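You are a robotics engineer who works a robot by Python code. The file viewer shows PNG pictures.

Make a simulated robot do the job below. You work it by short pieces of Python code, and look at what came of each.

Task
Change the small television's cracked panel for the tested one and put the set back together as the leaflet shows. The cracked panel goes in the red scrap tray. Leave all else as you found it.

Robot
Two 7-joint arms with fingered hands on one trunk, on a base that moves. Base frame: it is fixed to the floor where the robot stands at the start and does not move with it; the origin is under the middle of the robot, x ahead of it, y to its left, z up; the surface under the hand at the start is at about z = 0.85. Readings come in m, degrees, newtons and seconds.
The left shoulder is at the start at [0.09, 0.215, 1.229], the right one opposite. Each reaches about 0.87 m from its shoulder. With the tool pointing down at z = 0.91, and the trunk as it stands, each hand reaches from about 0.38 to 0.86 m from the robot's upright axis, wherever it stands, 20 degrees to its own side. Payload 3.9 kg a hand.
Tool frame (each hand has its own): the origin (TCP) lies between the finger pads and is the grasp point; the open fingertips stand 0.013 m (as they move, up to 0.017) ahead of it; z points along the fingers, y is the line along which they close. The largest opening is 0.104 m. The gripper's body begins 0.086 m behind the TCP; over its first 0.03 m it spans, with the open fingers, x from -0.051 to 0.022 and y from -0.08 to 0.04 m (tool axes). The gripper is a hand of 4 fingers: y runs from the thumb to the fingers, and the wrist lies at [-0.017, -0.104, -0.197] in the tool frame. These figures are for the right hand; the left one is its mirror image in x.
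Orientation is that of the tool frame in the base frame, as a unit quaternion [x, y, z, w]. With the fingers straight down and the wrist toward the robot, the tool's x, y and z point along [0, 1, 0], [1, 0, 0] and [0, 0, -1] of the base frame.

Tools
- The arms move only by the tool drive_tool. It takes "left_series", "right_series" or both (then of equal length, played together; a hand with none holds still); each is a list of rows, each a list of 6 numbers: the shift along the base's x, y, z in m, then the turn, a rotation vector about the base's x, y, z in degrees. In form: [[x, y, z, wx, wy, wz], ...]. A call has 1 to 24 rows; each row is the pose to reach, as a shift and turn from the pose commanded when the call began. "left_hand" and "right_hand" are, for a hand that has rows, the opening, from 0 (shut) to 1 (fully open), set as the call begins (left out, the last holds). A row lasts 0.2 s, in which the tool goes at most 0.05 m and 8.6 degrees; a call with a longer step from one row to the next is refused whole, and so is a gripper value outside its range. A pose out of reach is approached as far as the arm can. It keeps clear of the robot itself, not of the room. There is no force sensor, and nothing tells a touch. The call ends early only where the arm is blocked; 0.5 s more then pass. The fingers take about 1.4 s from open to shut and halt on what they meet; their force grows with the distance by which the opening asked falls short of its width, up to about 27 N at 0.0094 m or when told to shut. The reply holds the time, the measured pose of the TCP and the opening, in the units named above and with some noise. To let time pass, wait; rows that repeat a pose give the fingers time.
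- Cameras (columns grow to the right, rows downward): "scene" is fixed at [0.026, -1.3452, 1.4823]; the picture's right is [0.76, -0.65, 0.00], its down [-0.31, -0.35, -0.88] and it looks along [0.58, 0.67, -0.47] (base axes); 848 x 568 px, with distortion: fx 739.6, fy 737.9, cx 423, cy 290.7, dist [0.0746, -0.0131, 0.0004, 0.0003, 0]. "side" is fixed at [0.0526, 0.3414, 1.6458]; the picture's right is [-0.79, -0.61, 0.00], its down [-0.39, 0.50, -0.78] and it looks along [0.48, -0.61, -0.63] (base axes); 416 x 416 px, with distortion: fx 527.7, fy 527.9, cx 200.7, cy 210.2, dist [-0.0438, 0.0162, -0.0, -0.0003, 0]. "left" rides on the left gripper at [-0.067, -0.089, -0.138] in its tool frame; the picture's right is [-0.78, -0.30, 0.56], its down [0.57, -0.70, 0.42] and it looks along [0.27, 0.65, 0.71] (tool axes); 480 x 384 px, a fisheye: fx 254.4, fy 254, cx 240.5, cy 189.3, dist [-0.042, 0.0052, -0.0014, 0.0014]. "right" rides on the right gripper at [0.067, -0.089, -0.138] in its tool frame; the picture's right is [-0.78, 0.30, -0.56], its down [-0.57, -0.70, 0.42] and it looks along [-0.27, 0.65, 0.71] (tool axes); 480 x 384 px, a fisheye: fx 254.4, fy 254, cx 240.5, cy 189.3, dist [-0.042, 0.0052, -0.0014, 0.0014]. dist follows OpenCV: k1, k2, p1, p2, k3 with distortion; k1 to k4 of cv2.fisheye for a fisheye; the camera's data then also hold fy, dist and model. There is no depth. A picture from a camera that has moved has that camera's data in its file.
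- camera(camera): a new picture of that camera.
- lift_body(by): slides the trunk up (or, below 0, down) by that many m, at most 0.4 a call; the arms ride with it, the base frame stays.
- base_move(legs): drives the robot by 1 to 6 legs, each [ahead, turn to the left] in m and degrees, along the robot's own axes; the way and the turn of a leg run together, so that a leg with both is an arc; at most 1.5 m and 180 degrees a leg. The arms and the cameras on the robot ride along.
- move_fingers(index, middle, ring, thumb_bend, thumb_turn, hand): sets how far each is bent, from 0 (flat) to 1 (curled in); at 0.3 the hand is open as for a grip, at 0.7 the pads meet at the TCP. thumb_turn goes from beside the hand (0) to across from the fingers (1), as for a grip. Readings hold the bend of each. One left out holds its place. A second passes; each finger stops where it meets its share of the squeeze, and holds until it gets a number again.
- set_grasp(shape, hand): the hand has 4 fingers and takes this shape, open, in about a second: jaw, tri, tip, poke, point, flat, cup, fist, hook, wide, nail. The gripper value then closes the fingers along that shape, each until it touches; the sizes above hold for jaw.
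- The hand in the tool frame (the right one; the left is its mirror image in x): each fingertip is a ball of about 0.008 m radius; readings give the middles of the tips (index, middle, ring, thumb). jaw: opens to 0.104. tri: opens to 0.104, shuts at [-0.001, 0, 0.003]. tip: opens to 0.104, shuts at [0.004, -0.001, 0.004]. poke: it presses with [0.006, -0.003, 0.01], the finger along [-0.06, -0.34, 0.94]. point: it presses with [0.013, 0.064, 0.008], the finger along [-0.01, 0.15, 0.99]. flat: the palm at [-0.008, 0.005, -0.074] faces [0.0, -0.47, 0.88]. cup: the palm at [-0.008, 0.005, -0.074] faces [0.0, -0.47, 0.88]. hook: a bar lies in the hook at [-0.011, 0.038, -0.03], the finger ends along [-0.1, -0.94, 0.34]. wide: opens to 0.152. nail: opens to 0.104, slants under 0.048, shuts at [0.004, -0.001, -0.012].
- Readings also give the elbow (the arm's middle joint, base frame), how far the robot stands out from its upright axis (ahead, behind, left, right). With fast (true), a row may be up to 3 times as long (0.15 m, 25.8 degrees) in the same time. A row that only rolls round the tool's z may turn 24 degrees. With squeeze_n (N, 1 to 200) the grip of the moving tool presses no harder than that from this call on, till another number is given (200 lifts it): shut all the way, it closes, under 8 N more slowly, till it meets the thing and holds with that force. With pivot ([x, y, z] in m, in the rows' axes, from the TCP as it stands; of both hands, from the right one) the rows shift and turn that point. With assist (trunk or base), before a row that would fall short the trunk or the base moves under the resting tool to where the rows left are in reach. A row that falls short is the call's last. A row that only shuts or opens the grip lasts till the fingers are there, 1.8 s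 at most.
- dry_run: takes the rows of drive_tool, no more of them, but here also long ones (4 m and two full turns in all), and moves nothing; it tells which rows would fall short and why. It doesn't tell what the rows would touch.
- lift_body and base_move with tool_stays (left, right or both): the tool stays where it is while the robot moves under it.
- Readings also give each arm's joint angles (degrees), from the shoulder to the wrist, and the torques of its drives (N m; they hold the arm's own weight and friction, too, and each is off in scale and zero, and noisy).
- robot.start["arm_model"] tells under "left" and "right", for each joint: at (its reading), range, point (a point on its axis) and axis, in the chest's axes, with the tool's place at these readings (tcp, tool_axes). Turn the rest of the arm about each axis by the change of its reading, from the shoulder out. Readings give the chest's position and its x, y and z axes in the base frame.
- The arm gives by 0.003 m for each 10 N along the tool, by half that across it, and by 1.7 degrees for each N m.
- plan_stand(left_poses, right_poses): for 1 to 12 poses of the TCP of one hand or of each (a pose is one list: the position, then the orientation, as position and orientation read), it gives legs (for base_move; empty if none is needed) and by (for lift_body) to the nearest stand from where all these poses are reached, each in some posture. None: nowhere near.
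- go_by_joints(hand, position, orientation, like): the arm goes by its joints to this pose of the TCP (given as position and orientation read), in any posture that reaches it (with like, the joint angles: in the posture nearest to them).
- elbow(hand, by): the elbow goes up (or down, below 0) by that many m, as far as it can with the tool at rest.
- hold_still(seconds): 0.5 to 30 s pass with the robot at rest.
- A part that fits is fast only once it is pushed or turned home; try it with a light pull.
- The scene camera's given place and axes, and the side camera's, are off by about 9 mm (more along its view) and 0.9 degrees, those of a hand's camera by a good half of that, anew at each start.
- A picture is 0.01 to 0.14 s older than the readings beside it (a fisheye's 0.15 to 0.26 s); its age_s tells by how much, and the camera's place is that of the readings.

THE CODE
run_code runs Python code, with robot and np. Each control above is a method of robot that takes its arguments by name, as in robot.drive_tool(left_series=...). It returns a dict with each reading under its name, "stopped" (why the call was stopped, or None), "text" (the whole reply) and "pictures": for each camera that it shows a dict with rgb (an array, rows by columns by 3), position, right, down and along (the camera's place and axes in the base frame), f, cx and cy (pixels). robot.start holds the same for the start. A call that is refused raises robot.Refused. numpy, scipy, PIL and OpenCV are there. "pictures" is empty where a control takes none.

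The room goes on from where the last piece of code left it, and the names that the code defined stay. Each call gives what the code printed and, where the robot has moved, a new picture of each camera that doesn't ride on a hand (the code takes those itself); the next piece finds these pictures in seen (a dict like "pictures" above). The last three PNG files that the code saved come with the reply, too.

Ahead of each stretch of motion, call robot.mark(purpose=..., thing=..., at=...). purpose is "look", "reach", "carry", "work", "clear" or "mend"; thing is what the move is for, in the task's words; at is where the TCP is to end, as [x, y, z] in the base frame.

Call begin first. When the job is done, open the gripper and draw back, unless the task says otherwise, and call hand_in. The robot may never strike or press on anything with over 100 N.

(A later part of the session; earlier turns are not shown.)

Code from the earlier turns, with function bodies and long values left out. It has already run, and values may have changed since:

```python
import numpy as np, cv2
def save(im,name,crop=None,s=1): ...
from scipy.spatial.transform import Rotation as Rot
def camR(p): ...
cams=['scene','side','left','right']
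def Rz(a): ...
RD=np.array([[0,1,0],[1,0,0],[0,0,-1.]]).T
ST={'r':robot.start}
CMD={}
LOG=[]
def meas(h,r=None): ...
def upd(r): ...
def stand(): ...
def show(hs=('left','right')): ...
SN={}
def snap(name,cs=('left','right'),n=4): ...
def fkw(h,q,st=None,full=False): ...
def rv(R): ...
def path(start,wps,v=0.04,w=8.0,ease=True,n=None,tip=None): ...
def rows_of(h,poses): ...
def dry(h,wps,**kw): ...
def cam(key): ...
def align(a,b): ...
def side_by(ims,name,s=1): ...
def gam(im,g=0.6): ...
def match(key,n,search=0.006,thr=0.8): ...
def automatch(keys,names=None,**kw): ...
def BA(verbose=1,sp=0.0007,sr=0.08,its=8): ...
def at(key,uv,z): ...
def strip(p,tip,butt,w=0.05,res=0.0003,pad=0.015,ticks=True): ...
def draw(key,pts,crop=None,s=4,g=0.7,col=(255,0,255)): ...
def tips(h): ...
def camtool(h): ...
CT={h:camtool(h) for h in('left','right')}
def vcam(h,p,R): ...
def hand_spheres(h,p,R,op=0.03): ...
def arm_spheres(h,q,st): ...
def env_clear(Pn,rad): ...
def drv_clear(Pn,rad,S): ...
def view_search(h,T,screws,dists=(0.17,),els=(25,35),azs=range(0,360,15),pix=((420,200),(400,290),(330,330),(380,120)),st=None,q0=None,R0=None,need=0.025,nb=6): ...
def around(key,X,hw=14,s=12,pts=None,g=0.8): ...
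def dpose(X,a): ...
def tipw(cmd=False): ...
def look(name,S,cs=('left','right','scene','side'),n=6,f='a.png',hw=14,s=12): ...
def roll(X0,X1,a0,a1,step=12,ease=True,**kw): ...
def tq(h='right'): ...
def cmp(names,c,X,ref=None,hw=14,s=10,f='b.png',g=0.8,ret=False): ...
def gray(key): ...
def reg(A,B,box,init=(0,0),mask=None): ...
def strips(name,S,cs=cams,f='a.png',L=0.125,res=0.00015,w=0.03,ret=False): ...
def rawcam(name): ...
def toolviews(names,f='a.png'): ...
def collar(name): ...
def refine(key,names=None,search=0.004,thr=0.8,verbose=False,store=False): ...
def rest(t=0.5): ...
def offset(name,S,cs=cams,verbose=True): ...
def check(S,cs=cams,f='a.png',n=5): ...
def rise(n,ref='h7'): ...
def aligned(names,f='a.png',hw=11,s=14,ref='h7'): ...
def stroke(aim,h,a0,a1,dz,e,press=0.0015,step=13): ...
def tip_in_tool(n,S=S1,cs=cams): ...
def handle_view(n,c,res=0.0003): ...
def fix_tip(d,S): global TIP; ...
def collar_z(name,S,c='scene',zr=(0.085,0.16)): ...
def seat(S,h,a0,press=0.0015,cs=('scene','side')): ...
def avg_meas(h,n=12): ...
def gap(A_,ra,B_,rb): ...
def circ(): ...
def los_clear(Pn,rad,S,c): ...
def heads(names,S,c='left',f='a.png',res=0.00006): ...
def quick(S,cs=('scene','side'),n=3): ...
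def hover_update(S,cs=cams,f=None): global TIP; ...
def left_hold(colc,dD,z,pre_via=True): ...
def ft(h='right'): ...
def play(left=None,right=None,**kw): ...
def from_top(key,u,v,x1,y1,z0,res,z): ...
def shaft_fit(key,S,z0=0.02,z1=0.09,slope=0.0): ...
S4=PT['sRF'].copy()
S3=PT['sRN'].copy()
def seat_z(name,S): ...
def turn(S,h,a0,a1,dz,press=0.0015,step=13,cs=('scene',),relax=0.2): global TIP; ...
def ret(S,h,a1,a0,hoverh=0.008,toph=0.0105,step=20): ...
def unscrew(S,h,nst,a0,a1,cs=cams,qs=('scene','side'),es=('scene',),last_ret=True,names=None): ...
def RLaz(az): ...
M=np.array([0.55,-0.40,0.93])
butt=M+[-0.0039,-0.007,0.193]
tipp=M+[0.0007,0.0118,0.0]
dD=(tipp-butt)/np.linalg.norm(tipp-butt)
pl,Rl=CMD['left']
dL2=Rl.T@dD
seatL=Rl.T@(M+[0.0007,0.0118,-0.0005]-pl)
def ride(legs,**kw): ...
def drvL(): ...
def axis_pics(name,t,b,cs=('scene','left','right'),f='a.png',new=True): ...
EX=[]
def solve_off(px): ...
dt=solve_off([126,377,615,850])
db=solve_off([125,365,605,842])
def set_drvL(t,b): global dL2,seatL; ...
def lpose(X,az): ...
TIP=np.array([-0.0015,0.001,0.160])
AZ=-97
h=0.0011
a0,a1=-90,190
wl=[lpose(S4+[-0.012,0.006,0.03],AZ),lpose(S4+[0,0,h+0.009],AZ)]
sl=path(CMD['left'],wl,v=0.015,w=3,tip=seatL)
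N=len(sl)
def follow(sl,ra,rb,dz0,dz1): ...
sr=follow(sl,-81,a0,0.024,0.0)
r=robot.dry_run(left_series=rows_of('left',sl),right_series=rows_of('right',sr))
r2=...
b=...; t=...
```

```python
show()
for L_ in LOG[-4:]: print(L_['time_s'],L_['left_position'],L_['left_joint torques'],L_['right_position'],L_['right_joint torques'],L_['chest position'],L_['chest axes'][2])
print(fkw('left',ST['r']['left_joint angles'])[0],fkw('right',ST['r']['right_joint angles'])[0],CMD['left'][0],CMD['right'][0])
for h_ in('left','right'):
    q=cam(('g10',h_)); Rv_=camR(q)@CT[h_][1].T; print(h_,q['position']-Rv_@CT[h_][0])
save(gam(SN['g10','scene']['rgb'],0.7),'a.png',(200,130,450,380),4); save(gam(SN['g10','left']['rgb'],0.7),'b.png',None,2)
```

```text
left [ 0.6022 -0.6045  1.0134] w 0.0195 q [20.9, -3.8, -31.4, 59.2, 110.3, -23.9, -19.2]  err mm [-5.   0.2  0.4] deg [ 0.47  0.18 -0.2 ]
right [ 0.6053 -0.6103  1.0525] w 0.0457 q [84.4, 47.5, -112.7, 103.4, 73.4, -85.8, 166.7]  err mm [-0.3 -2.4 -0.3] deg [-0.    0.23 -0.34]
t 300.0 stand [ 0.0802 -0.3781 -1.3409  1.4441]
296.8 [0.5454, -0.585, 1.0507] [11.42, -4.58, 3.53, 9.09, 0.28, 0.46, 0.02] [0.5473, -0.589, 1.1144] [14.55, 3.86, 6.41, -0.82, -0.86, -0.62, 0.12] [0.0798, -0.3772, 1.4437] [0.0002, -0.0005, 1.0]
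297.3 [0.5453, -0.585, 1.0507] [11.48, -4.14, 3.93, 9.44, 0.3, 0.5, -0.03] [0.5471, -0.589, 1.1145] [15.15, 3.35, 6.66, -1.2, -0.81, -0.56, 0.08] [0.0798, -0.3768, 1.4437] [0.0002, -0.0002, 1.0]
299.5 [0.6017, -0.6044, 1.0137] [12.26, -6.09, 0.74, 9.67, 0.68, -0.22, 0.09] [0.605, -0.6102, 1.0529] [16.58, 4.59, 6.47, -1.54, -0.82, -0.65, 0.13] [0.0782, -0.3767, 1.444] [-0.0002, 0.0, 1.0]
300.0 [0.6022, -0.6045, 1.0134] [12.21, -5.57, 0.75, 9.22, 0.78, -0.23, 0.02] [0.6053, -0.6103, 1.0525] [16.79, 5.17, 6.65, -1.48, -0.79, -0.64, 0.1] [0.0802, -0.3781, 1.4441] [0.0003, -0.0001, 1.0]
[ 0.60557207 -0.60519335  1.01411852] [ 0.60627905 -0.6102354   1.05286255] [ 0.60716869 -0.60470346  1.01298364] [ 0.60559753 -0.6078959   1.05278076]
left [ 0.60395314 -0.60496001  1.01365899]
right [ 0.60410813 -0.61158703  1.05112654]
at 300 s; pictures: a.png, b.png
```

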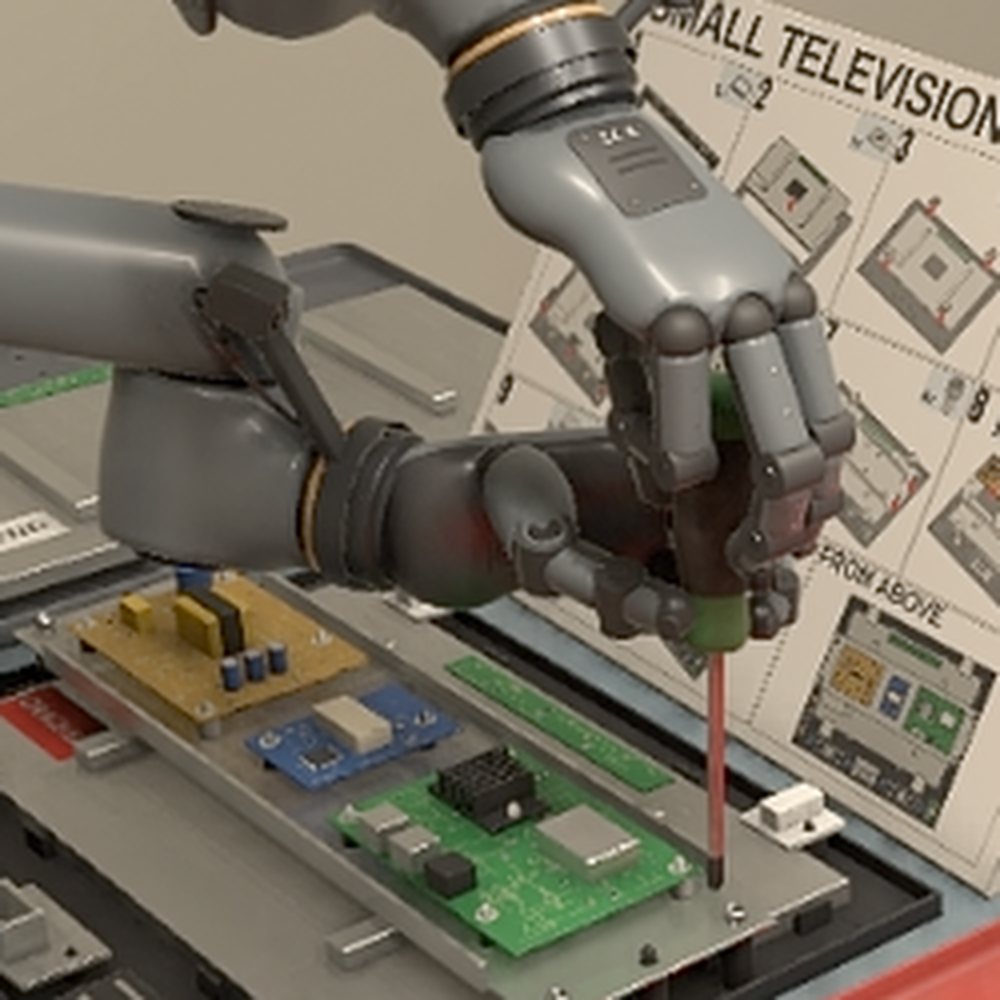

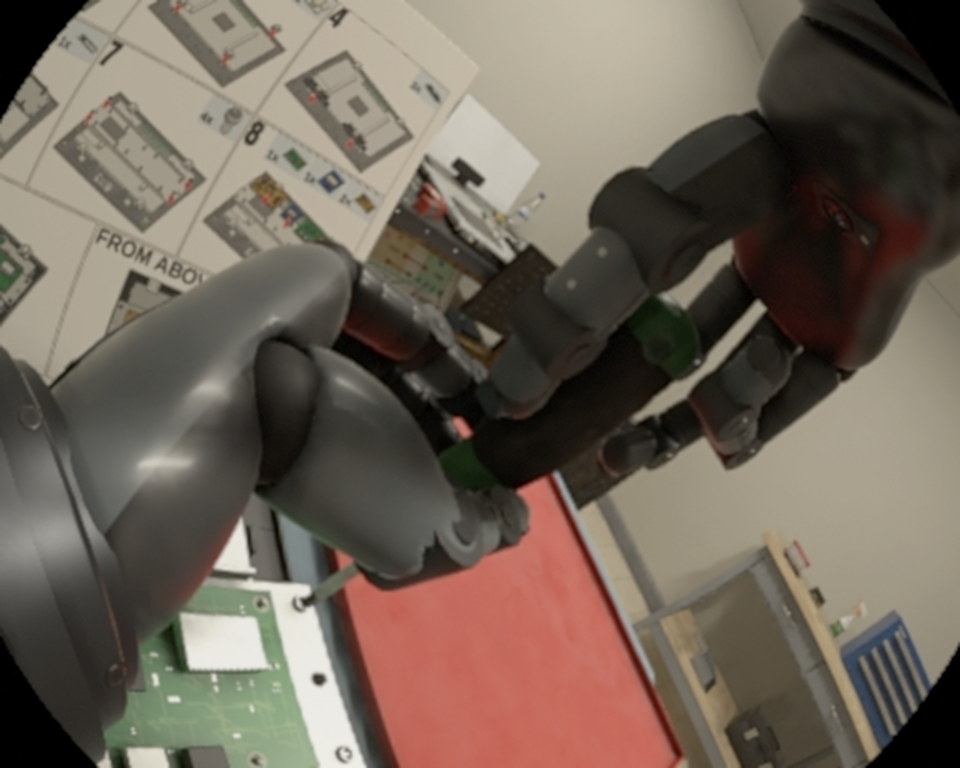

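```python
t0=S4+[0,0,h+0.009]; b0=t0+[0,0,0.205]
dt=solve_off([93,None,616,883]); db=solve_off([122,367,607,846]); set_drvL(t0+dt+[0,0,-0.0005],b0+db+[0,0,-0.0005])
CMD['right']=(CMD['right'][0]+[-0.0007,-0.0025,-0.0006],CMD['right'][1])
play(left=path(CMD['left'],[lpose(S4+[0,0,h+0.0075],AZ)],n=3),right=path(CMD['right'],[dpose(S4+[0,0,h+0.0075],a0)],n=3)); rest()
t0=S4+[0,0,h+0.0075]; b0=t0+[0,0,0.205]; axis_pics('g11',t0,b0); side_by([around(('g11',c),S4)[0] for c in('scene','left')],'b.png')
```

```text
off [-5.   5.4] res [-0.5  0.  -0.5]
off [ 0.4 -1.2] res [ 0.5 -0.5  0.5  0.5]
seatL [120.   -6.2  13.9] dir [ 0.996 -0.014  0.088]
left [ 0.6078 -0.605   1.0126] w 0.0195 q [22.8, -5.3, -28.1, 53.1, 119.4, -28.1, -30.6]  err mm [-1.2  1.2  0.5] deg [ 0.27  0.19 -0.34]
right [ 0.6064 -0.6061  1.0521] w 0.0454 q [84.4, 47.0, -112.5, 103.1, 73.7, -86.0, 166.8]  err mm [0.8 1.8 0.8] deg [-0.    0.11 -0.34]
t 301.7 stand [ 0.0797 -0.3779 -1.3409  1.4437]
('g11', 'left') 7 [-0. -1. -0.] [ 0.02 -0.05 -0.3 ] med 0.14
('g11', 'right') 5 [-0.   0.2 -0.4] [-0.01 -0.06 -0.02] med 0.2
[array([ 0.78, -0.62,  0.  ]), array([-0.9 , -0.45, -0.  ]), array([-0.82,  0.57,  0.  ])]
at 302 s; pictures: scene, side, a.png, b.png
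```

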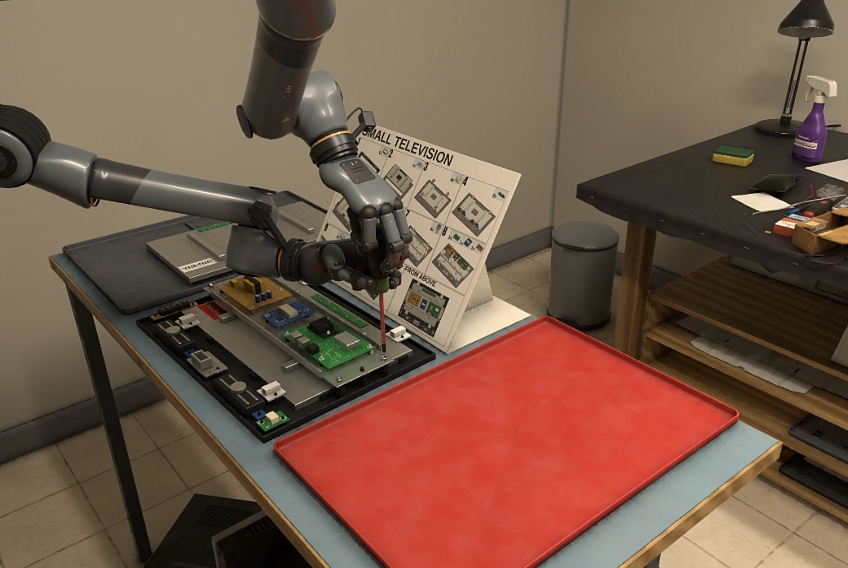

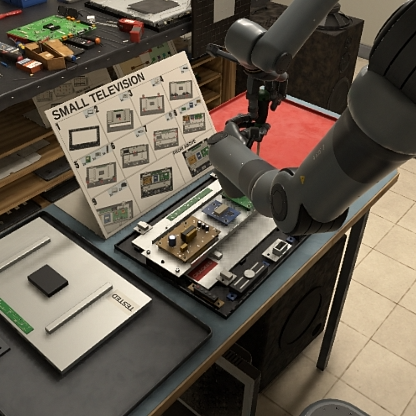

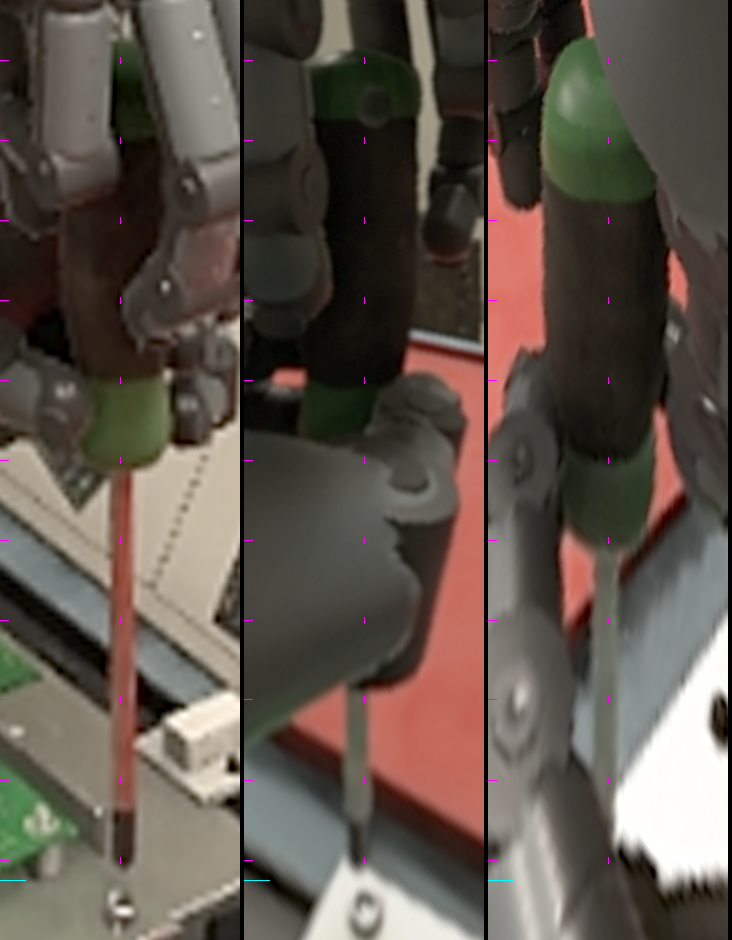

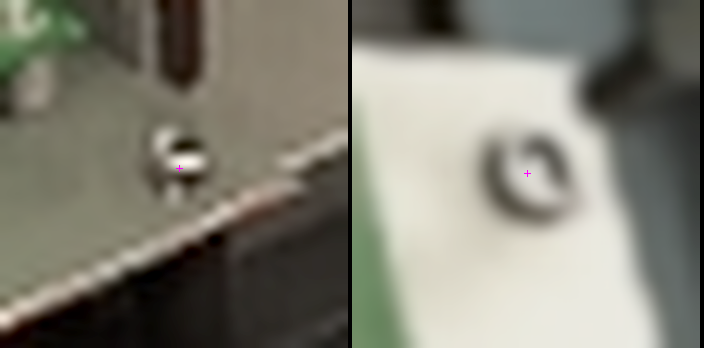

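```python
import inspect
print(CMD, h, TIP, S4, S3)
print(ST['r']['text'])
t0=S4+[0,0,h+0.0075]; b0=t0+[0,0,0.205]
axis_pics('g12',t0,b0)
```

```text
{'left': (array([ 0.60899995, -0.60622429,  1.01212965]), array([[ 0.0245456 ,  0.99262211, -0.11873859],
       [ 0.08613735, -0.12043262, -0.98897742],
       [-0.99598086,  0.01404722, -0.08845793]])), 'right': (array([ 0.60559753, -0.6078959 ,  1.05128076]), array([[ 1.00000000e+00,  2.22044605e-16,  0.00000000e+00],
       [ 2.22044605e-16, -1.00000000e+00,  0.00000000e+00],
       [ 0.00000000e+00,  0.00000000e+00, -1.00000000e+00]]))} 0.0011 [-0.0015  0.001   0.16  ] [ 0.60409753 -0.6088959   0.88268076] [ 0.52364615 -0.6064195   0.88276097]
time_s: 302.2
left_position: [0.6066, -0.6049, 1.0135]
left_orientation: [0.557, 0.486, -0.503, 0.448]
left_width: 0.0195
left_shape: tri
left_bend: [0.63, 0.62, 1.0, 0.61, 1.0]
left_fingertips: [[-0.0083, 0.0168, 0.0037], [0.0105, 0.0183, 0.0047], [0.0308, -0.0039, -0.0643], [-0.001, -0.0174, 0.0022]]
left_joint angles: [22.6, -5.1, -28.5, 53.7, 119.3, -27.9, -30.2]
left_joint torques: [12.59, -6.19, 1.0, 8.78, 0.96, -0.62, -0.08]
left_elbow: [0.2841, -0.208, 1.1874]
right_position: [0.6063, -0.606, 1.0521]
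right_orientation: [1.0, -0.003, -0.001, 0.0]
right_width: 0.0454
right_shape: tri
right_bend: [0.53, 0.53, 0.95, 0.51, 1.0]
right_fingertips: [[0.01, 0.0311, 0.0045], [-0.0107, 0.0298, 0.0041], [-0.0302, -0.0075, -0.0542], [0.0003, -0.0315, 0.0027]]
right_joint angles: [84.4, 47.0, -112.5, 103.1, 73.7, -86.0, 166.8]
right_joint torques: [16.84, 4.58, 6.45, -1.53, -0.79, -0.58, 0.1]
right_elbow: [0.4248, -0.7265, 1.4611]
trunk travel left (down, up): [-0.897, 0.043]
robot x, y, heading: [0.0796, -0.3781, -1.3]
stands out: [0.615, 0.235, 0.289, 0.421]
chest position: [0.0796, -0.3778, 1.4437]
chest axes: [[0.9997, -0.0234, -0.0002], [0.0234, 0.9997, 0.0001], [0.0002, -0.0001, 1.0]]
('g12', 'left') 7 [-0. -1. -0.] [ 0.02 -0.05 -0.3 ] med 0.14
('g12', 'right') 5 [-0.   0.2 -0.4] [-0.01 -0.06 -0.02] med 0.2
[array([ 0.78, -0.62,  0.  ]), array([-0.9 , -0.45, -0.  ]), array([-0.82,  0.57,  0.  ])]
at 302 s; pictures: a.png
```

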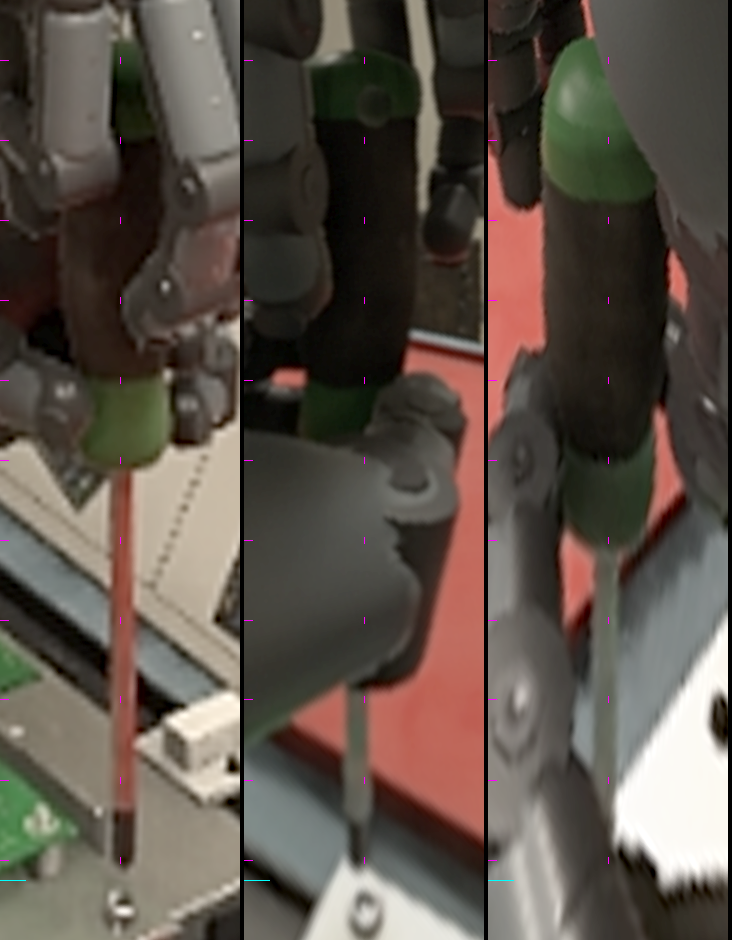

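```python
d=np.array([0.0017,0.00095,0]); cz=seat_z('g12',S4+d); print('seat height',cz, 'cmd',h+0.0075)
ob=solve_off([118,360,604])
set_drvL(S4+d+[0,0,cz],S4+ob+[0,0,cz+0.205])
AZ=-97; a0=-90; a1=190
robot.mark(purpose='work',thing='chassis screw (far right): unscrew',at=[float(v) for v in dpose(S4+[0,0,h],a0)[0]])
sl=[lpose(S4+[0,0,h+z],AZ) for z in (0.008,0.0055,0.003,0.0005,-0.0005)]
sr=[dpose(S4+[0,0,h+z],a0) for z in (0.006,0.004,0.002,0.0005,0.0)]
print([np.round(p*1e3,1) for p,R in sl], np.round(CMD['left'][0]*1e3,1), np.round(rv(sl[0][1]@CMD['left'][1].T),1))
r=play(left=sl,right=sr,quiet=True); rest()
t0=S4+[0,0,h]; axis_pics('g13',t0,t0+[0,0,0.205]); print(seat_z('g13',S4), offset('g13',S4,('scene','left')))
```

```text
seat height 0.013407647073716791 cmd 0.0086
off [0.8 0.7] res [ 0.7 -0.   0.7]
seatL [115.3  -4.6  12.3] dir [ 0.996 -0.01   0.087]
[array([ 607.8, -607. , 1007.8]), array([ 607.8, -607. , 1005.3]), array([ 607.8, -607. , 1002.8]), array([ 607.8, -607. , 1000.3]), array([ 607.8, -607. ,  999.3])] [ 609.  -606.2 1012.1] [-0.1  0.2 -0. ]
('g13', 'left') 7 [-0.6 -1.   0.1] [ 0.02 -0.   -0.1 ] med 0.1
('g13', 'right') 5 [ 0.  -0.4  0.5] [-0.08 -0.07  0.02] med 0.26
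[array([ 0.78, -0.62,  0.  ]), array([-0.89, -0.46, -0.  ]), array([-0.82,  0.57,  0.  ])]
g13 scene  3.5 (-0.9, 0.12, az  -38) | left -2.2 (-0.2, 0.38, az -153) -> [ 3.2 -1.6]
0.006616921178412213 [ 0.00318424 -0.00159679  0.        ]
at 305 s; pictures: scene, side, a.png
```

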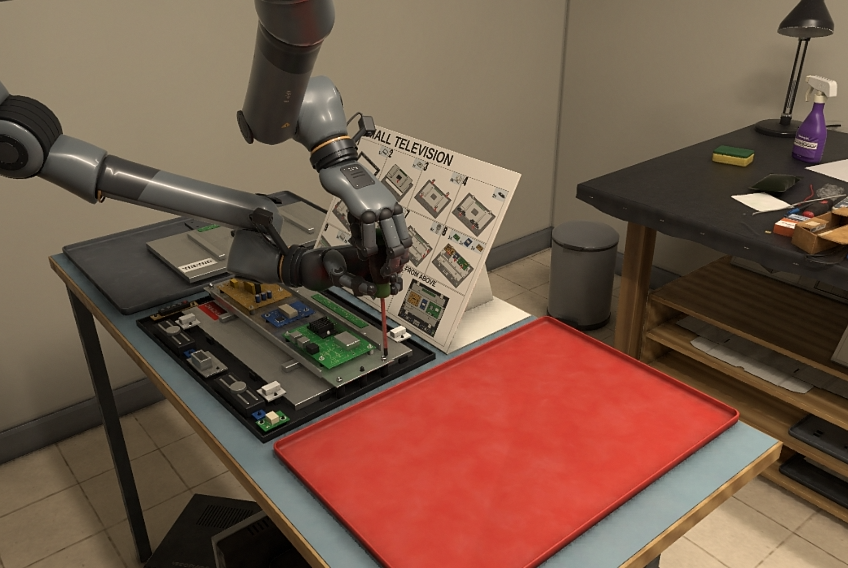

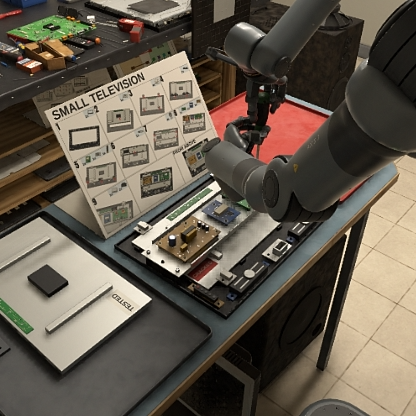

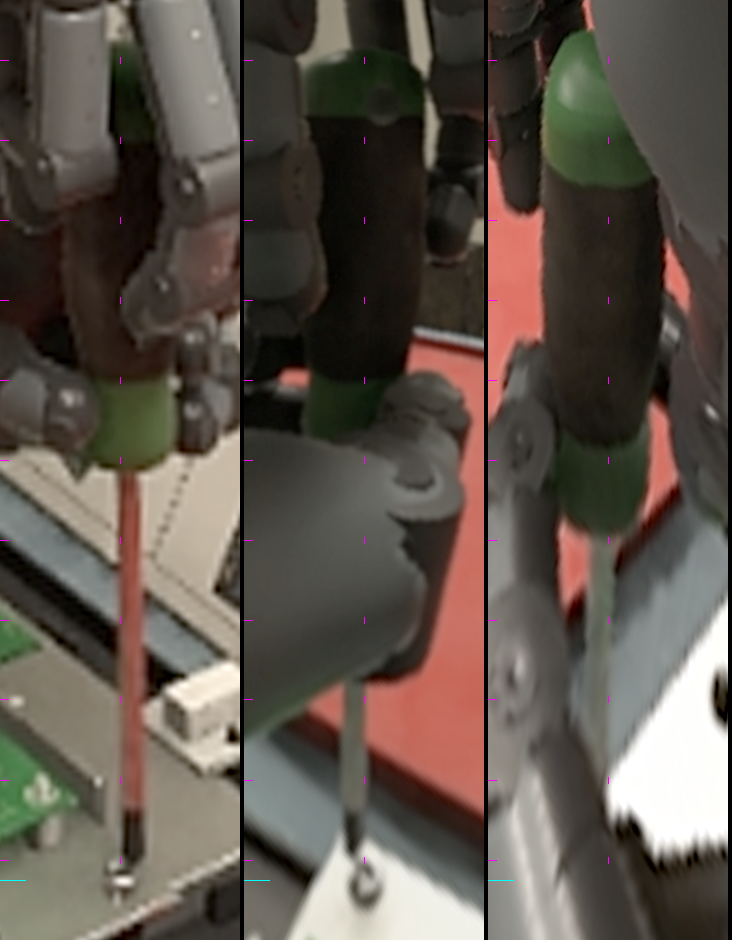

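```python
print(ST['r']['text'])
for n_ in ('g12','g13'):
    rd=SN[n_,'left']['rd']; pm,Rm=meas('left',rd); pc,Rc=SN[n_,'left']['cmd']
    print(n_,'err',np.round((pm-pc)*1e3,1),np.round(rv(Rm@Rc.T),2),'tip meas',np.round((pm+Rm@seatL-S4)*1e3,1),'tip cmd',np.round((pc+Rc@seatL-S4)*1e3,1), rd['left_joint torques'])
ims=[]
for c in ('scene','left'):
    for n_ in ('g12','g13'):
        im,ex=strip(cam((n_,c)),S4+[0,0,-0.008],S4+[0,0,0.03],w=0.02,res=0.00008,pad=0.0,ticks=False)
        for z in np.arange(-0.004,0.0201,0.004): im[int((0.03-z)/0.00008),::8]=(255,0,255) if abs(z)>1e-6 else (0,255,255)
        im[::8,125]=(0,255,255)
        ims.append(im)
side_by(ims,'a.png')
```

```text
time_s: 305.0
left_position: [0.6062, -0.6069, 1.0043]
left_orientation: [0.556, 0.482, -0.504, 0.452]
left_width: 0.0198
left_shape: tri
left_bend: [0.63, 0.62, 1.0, 0.61, 1.0]
left_fingertips: [[-0.0083, 0.0168, 0.0037], [0.0105, 0.0183, 0.0047], [0.0308, -0.0039, -0.0643], [-0.001, -0.0174, 0.0022]]
left_joint angles: [26.7, -5.1, -29.8, 45.8, 131.2, -30.0, -39.7]
left_joint torques: [9.44, -2.72, -0.13, 4.27, -0.21, 0.43, -0.3]
left_elbow: [0.3012, -0.2111, 1.1986]
right_position: [0.6053, -0.6043, 1.0446]
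right_orientation: [1.0, -0.003, -0.001, 0.001]
right_width: 0.0454
right_shape: tri
right_bend: [0.53, 0.53, 0.95, 0.51, 1.0]
right_fingertips: [[0.01, 0.0311, 0.0045], [-0.0107, 0.0298, 0.0041], [-0.0302, -0.0075, -0.0542], [0.0003, -0.0315, 0.0027]]
right_joint angles: [83.5, 46.0, -112.7, 101.7, 73.3, -85.5, 166.8]
right_joint torques: [16.81, 5.04, 6.42, -1.52, -0.76, -0.62, 0.1]
right_elbow: [0.4261, -0.7246, 1.4548]
trunk travel left (down, up): [-0.897, 0.043]
robot x, y, heading: [0.0796, -0.3781, -1.3]
stands out: [0.615, 0.235, 0.29, 0.417]
chest position: [0.0775, -0.3763, 1.4453]
chest axes: [[0.9997, -0.0234, 0.0007], [0.0234, 0.9997, -0.0003], [-0.0007, 0.0003, 1.0]]
g12 err [-2.4  1.3  1.4] [ 0.27  0.19 -0.34] tip meas [-1.1  2.8 14.8] tip cmd [ 1.7  1.  13.4] [12.59, -6.19, 1.0, 8.78, 0.96, -0.62, -0.08]
g13 err [-1.6  0.1  5. ] [-0.25 -0.36 -0.35] tip meas [-0.9 -0.4  5.6] tip cmd [0.  0.  0.6] [9.44, -2.72, -0.13, 4.27, -0.21, 0.43, -0.3]
at 305 s; pictures: a.png
```

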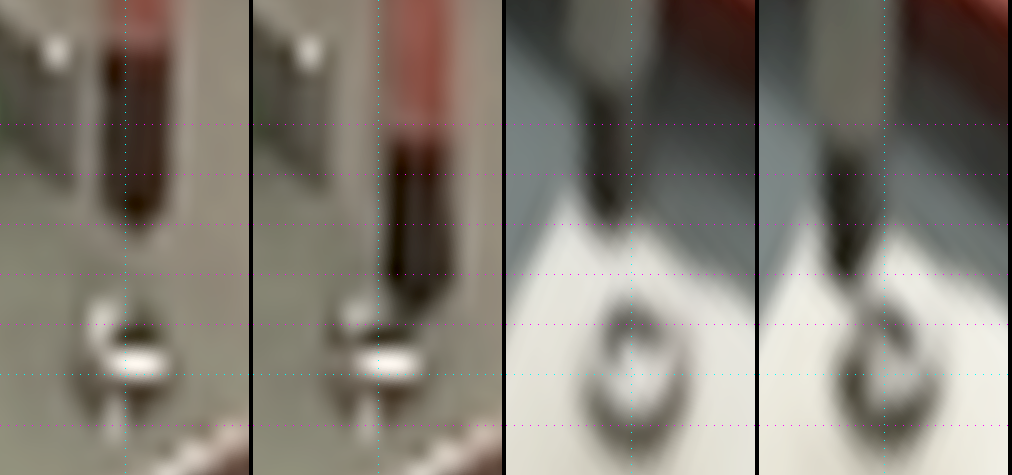

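```python
sl=[lpose(S4+[x,y,h+z],AZ) for x,y,z in ((-0.0008,0.0001,0.0015),(-0.002,0.0003,0.002),(-0.0032,0.0004,0.0015),(-0.0038,0.0005,0.0))]
r=play(left=sl,quiet=True); rest()
def zoom_tip(names,S,cs=('scene','left'),f='b.png'):
    ims=[]
    for c in cs:
        for n_ in names:
            im,ex=strip(cam((n_,c)),S+[0,0,-0.008],S+[0,0,0.03],w=0.02,res=0.00008,pad=0.0,ticks=False)
            for z in np.arange(-0.004,0.0201,0.004): im[int((0.03-z)/0.00008),::8]=(255,0,255) if abs(z)>1e-6 else (0,255,255)
            im[::8,125]=(0,255,255); ims.append(im)
    side_by(ims,f)
def errs():
    o=''
    for hh in('left','right'):
        pm,Rm=meas(hh); pc,Rc=CMD[hh]; o+='%s err %s rot %s w %.4f  '%(hh,np.round((pm-pc)*1e3,1),np.round(rv(Rm@Rc.T),1),ST['r'][hh+'_width'])
    print(o)
t0=S4+[0,0,h]; axis_pics('g14',t0,t0+[0,0,0.205]); print(seat_z('g14',S4), offset('g14',S4,('scene','left'))); zoom_tip(['g14'],S4); errs(); print(ST['r']['left_joint torques'],ST['r']['left_joint angles'])
```

```text
('g14', 'left') 7 [ 0.  -1.3  0.4] [ 0.03 -0.07 -0.15] med 0.2
('g14', 'right') 5 [ 0.6  0.2 -0.4] [-0.01 -0.18  0.04] med 0.19
[array([ 0.78, -0.62,  0.  ]), array([-0.88, -0.47, -0.  ]), array([-0.82,  0.57,  0.  ])]
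g14 scene  3.6 (-2.2, 0.19, az  -38) | left -1.7 ( 0.3, 0.42, az -152) -> [ 3. -2.]
0.005216921178412159 [ 0.00295557 -0.00197497  0.        ]
left err [-0.7 -0.9  5.7] rot [-0.3 -0.4 -0.3] w 0.0199  right err [1.1 1.9 1.3] rot [-0.1  0.1 -0.3] w 0.0454  
[9.31, -2.47, 0.17, 4.36, -0.18, 0.48, -0.29] [27.7, -2.7, -34.8, 46.1, 139.7, -28.7, -43.2]
at 307 s; pictures: scene, side, a.png, b.png
```

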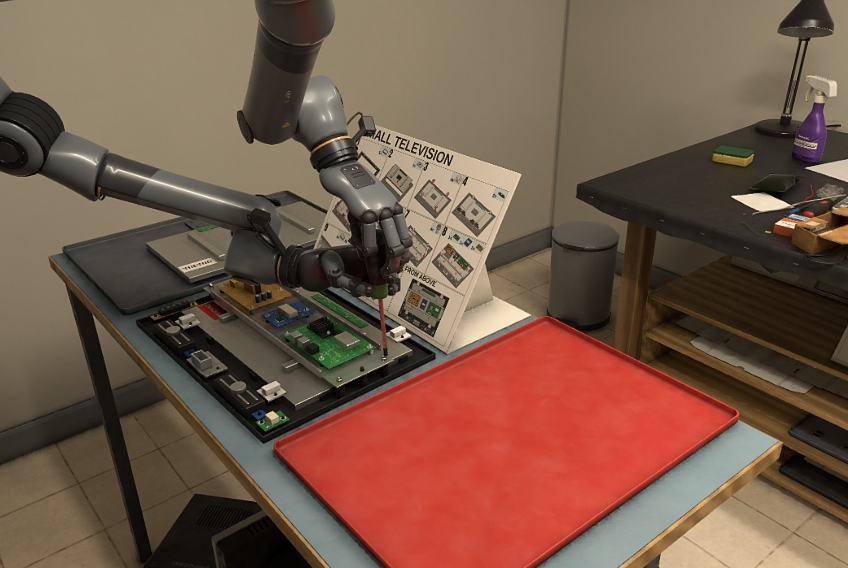

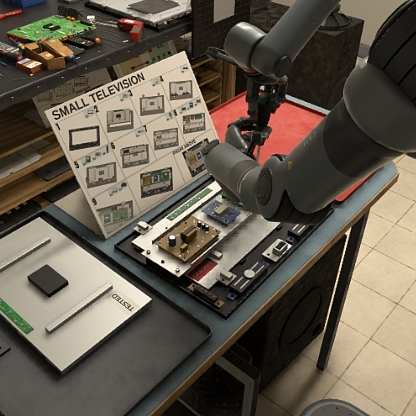

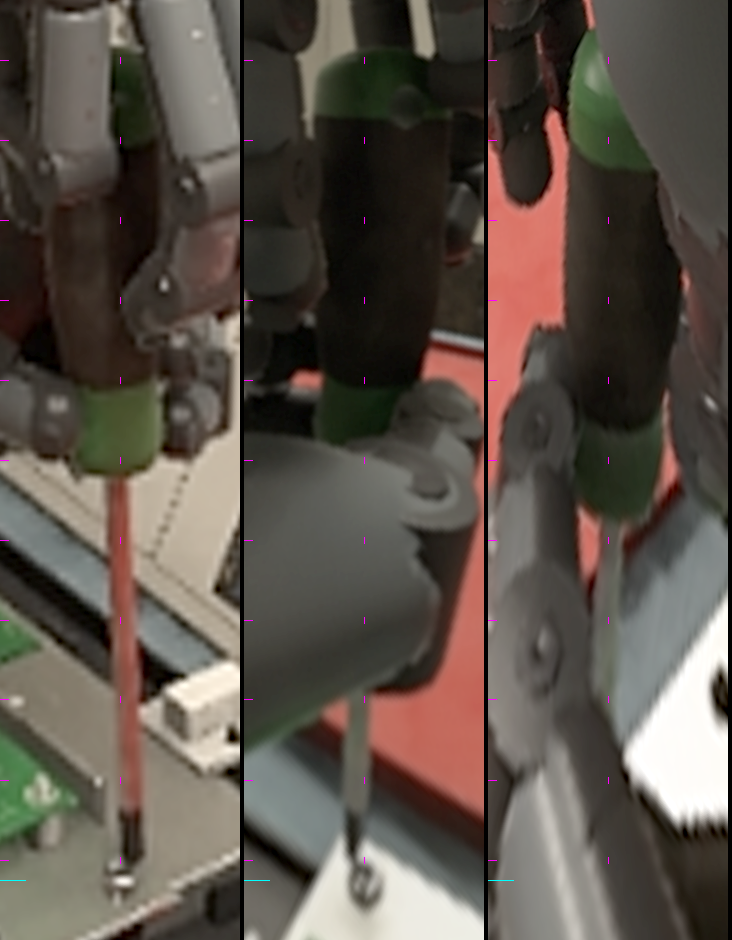

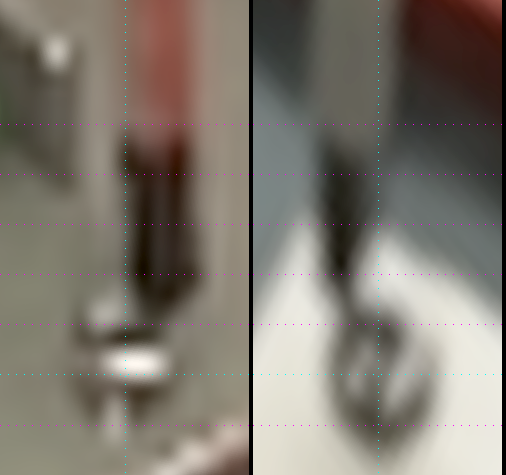

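```python
robot.mark(purpose='mend',thing='screwdriver: reseat the bit in the far right screw',at=[float(v) for v in dpose(S4+[0,0,h+0.009],a0)[0]])
sl=[lpose(S4+[x,y,h+z],AZ) for x,y,z in ((-0.003,0.0005,0.003),(-0.0018,0.0005,0.007),(-0.001,0.0005,0.009))]
sr=[dpose(S4+[0,0,h+z],a0) for z in (0.003,0.007,0.009)]
r=play(left=sl,right=sr,quiet=True); rest()
t0=S4+[0,0,h+0.009]; axis_pics('g15',t0,t0+[0,0,0.205]); print(seat_z('g15',S4), offset('g15',S4,('scene','left'))); errs(); print(ST['r']['left_joint torques'],ST['r']['left_joint angles'])
```

```text
('g15', 'left') 8 [-0.5 -0.8  0.2] [ 0.04 -0.02 -0.25] med 0.16
('g15', 'right') 6 [ 0.1 -0.5 -0.2] [-0.05 -0.13  0.08] med 0.38
[array([ 0.78, -0.62,  0.  ]), array([-0.89, -0.45, -0.  ]), array([-0.82,  0.57,  0.  ])]
g15 scene  4.5 (-1.8, 0.16, az  -38) | left -0.6 ( 0.4, 0.36, az -153) -> [ 2.7 -3.8]
0.010016921178412283 [ 0.0027367  -0.00376432  0.        ]
left err [-1.4  0.7  0.6] rot [ 0.3 -0.2 -0.3] w 0.0199  right err [-0.7  3.   1.6] rot [-0.   0.2 -0.3] w 0.0454  
[13.25, -4.98, 2.32, 8.48, 1.08, -0.74, 0.0] [28.4, -1.0, -37.6, 47.5, 142.7, -26.9, -43.0]
at 309 s; pictures: scene, side, a.png
```

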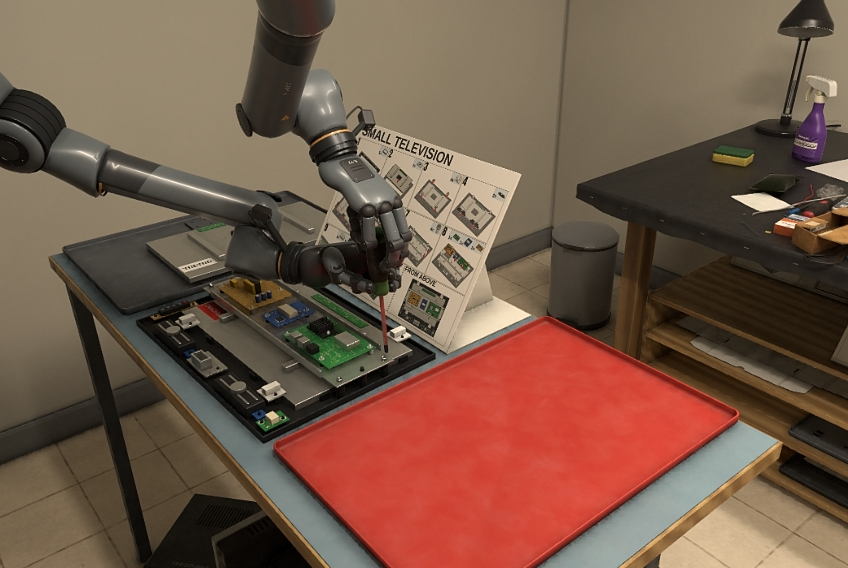

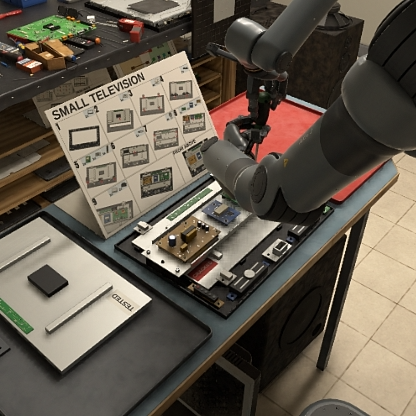

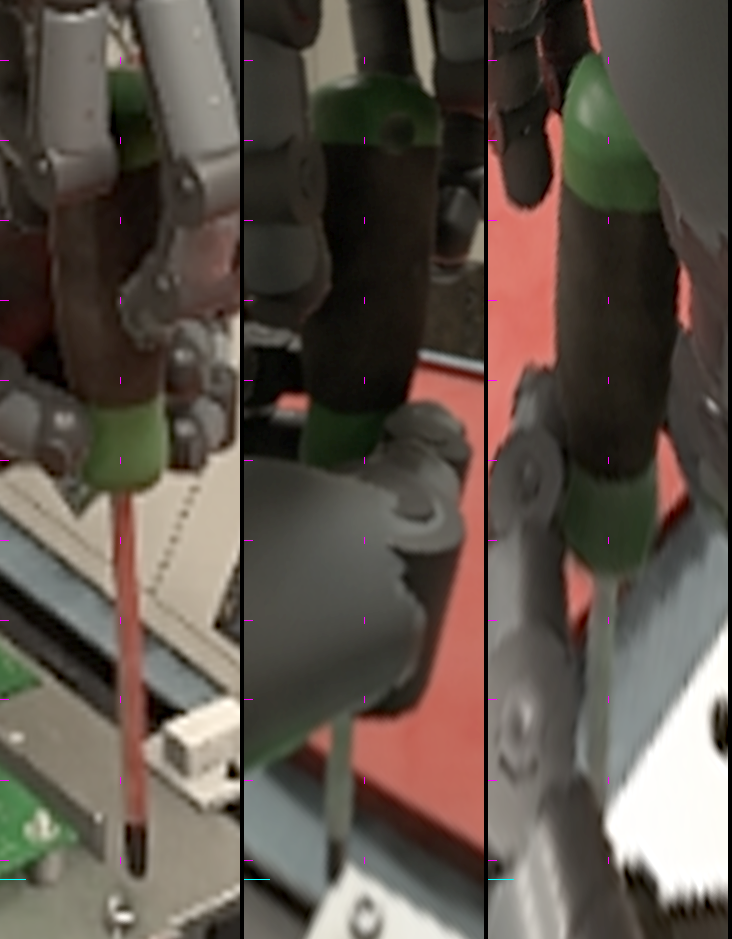

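```python
dt=solve_off([137,335,None]); db=solve_off([108,376,None])
cz=seat_z('g15',S4+(dt+db)/2); print(cz)
set_drvL(S4+dt+[0,0,cz-0.0012],S4+db+[0,0,cz-0.0012+0.205])
robot.mark(purpose='mend',thing='screwdriver: reseat the bit in the far right screw',at=[float(v) for v in lpose(S4+[0,0,h+0.007],AZ)[0]])
sl=path(CMD['left'],[lpose(S4+[0,0,h+0.008],AZ),lpose(S4+[0,0,h+0.007],AZ)],n=3,tip=seatL)
r=play(left=sl,quiet=True); rest()
t0=S4+[0,0,h+0.007]; axis_pics('g16',t0,t0+[0,0,0.205]); print(seat_z('g16',S4), offset('g16',S4,('scene','left'))); errs(); print(ST['r']['left_joint torques'],ST['r']['left_joint angles']); zoom_tip(['g16'],S4)
```

```text
off [7.1 2.1] res [0. 0.]
off [-3.5  0.4] res [-0.  0.]
0.009006348630579586
seatL [117.9   3.2  10. ] dir [0.997 0.04  0.072]
('g16', 'left') 8 [-0.  -0.9  0.2] [ 0.05 -0.03 -0.34] med 0.16
('g16', 'right') 6 [-0.  -0.6 -0.3] [-0.04 -0.15  0.09] med 0.36
[array([ 0.78, -0.62,  0.  ]), array([-0.9 , -0.44, -0.  ]), array([-0.82,  0.57,  0.  ])]
g16 scene  1.3 (-1.0, 0.17, az  -38) | left -0.3 (-0.1, 0.34, az -154) -> [ 0.9 -0.9]
0.010616921178412328 [ 0.0008825  -0.00092066  0.        ]
left err [-0.6  1.9  0.8] rot [ 0.2 -0.3 -0.1] w 0.0199  right err [-0.6  3.1  1.7] rot [-0.   0.1 -0.3] w 0.0454  
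[12.75, -5.11, 2.16, 8.64, 0.98, -0.71, -0.04] [28.7, 0.0, -39.7, 48.8, 143.4, -25.2, -39.1]
at 310 s; pictures: scene, side, a.png, b.png
```

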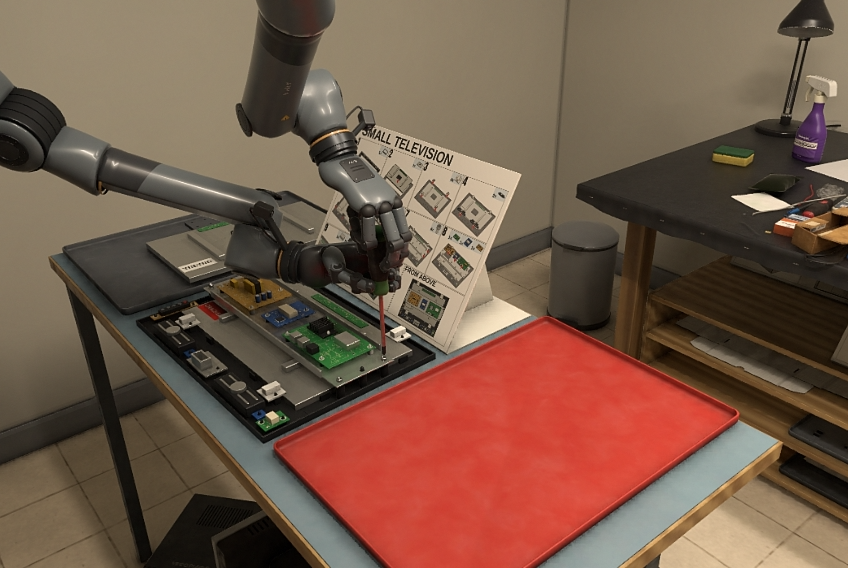

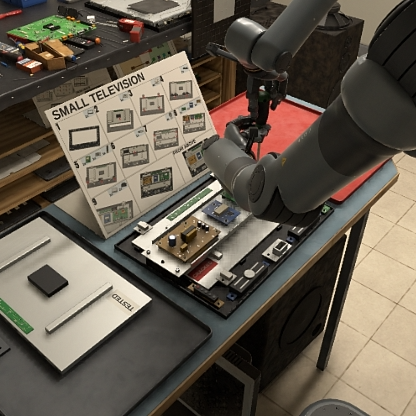

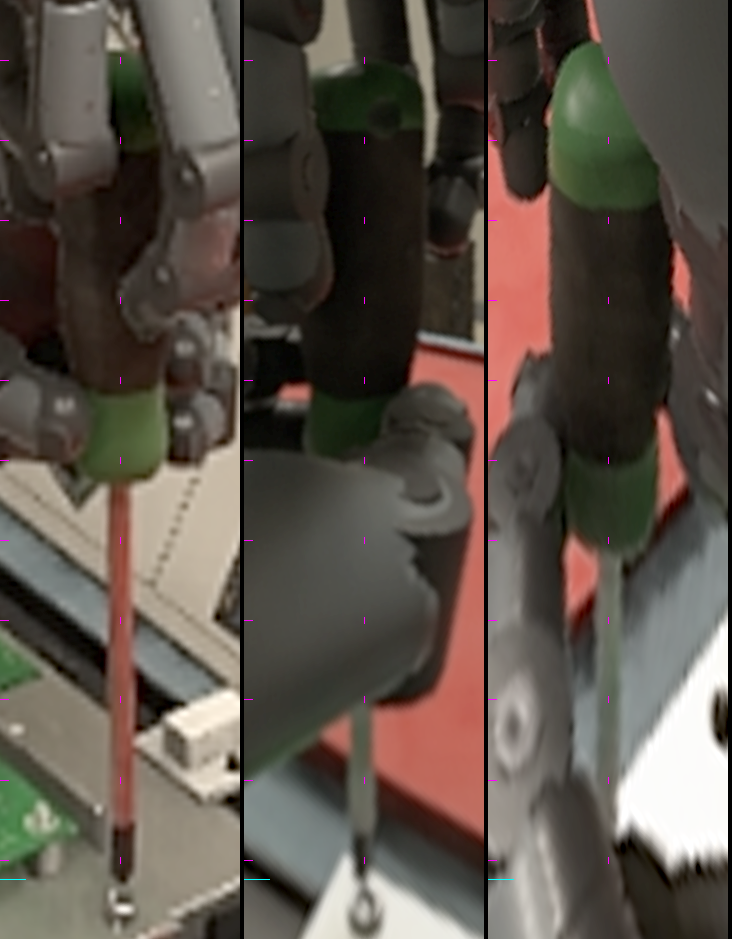

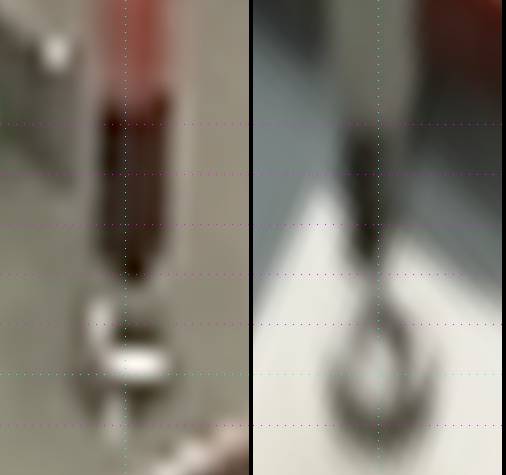

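```python
robot.mark(purpose='work',thing='chassis screw (far right): seat the bit and unscrew',at=[float(v) for v in dpose(S4+[0,0,h],a0)[0]])
sl=[lpose(S4+[x,y,h+z],AZ) for x,y,z in ((-0.0009,0.0001,0.006),(-0.001,0.0002,0.004),(-0.001,0.0002,0.002),(-0.001,0.0002,0.0),(-0.001,0.0002,-0.0015))]
sr=[dpose(S4+[0,-0.001,h+z],a0) for z in (0.007,0.005,0.003,0.001,-0.0005)]
r=play(left=sl,right=sr,quiet=True); rest()
t0=S4+[0,0,h]; axis_pics('g17',t0,t0+[0,0,0.205]); print(seat_z('g17',S4), offset('g17',S4,('scene','left'))); errs(); print(ST['r']['left_joint torques'],ST['r']['left_joint angles']); zoom_tip(['g17'],S4)
```

```text
('g17', 'left') 7 [ 0.3 -0.3 -0.1] [ 0.07 -0.06 -0.19] med 0.06
('g17', 'right') 5 [-0.4 -0.4 -0. ] [-0.08 -0.02 -0.  ] med 0.2
[array([ 0.78, -0.62,  0.  ]), array([-0.89, -0.45, -0.  ]), array([-0.82,  0.57,  0.  ])]
g17 scene  0.4 (-1.2, 0.16, az  -38) | left  0.9 (-0.0, 0.41, az -153) -> [-0.3 -1. ]
0.0030169211784120964 [-0.00027583 -0.00099502  0.        ]
left err [-1.9 -1.2  2. ] rot [ 0.3 -0.1 -0.2] w 0.0205  right err [-0.2  2.4 -0.6] rot [-0.   0.1 -0.3] w 0.0454  
[11.3, -3.51, 1.26, 6.86, 0.58, -0.29, -0.06] [28.7, -1.2, -38.3, 46.4, 142.7, -26.5, -40.1]
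at 312 s; pictures: scene, side, a.png, b.png
```

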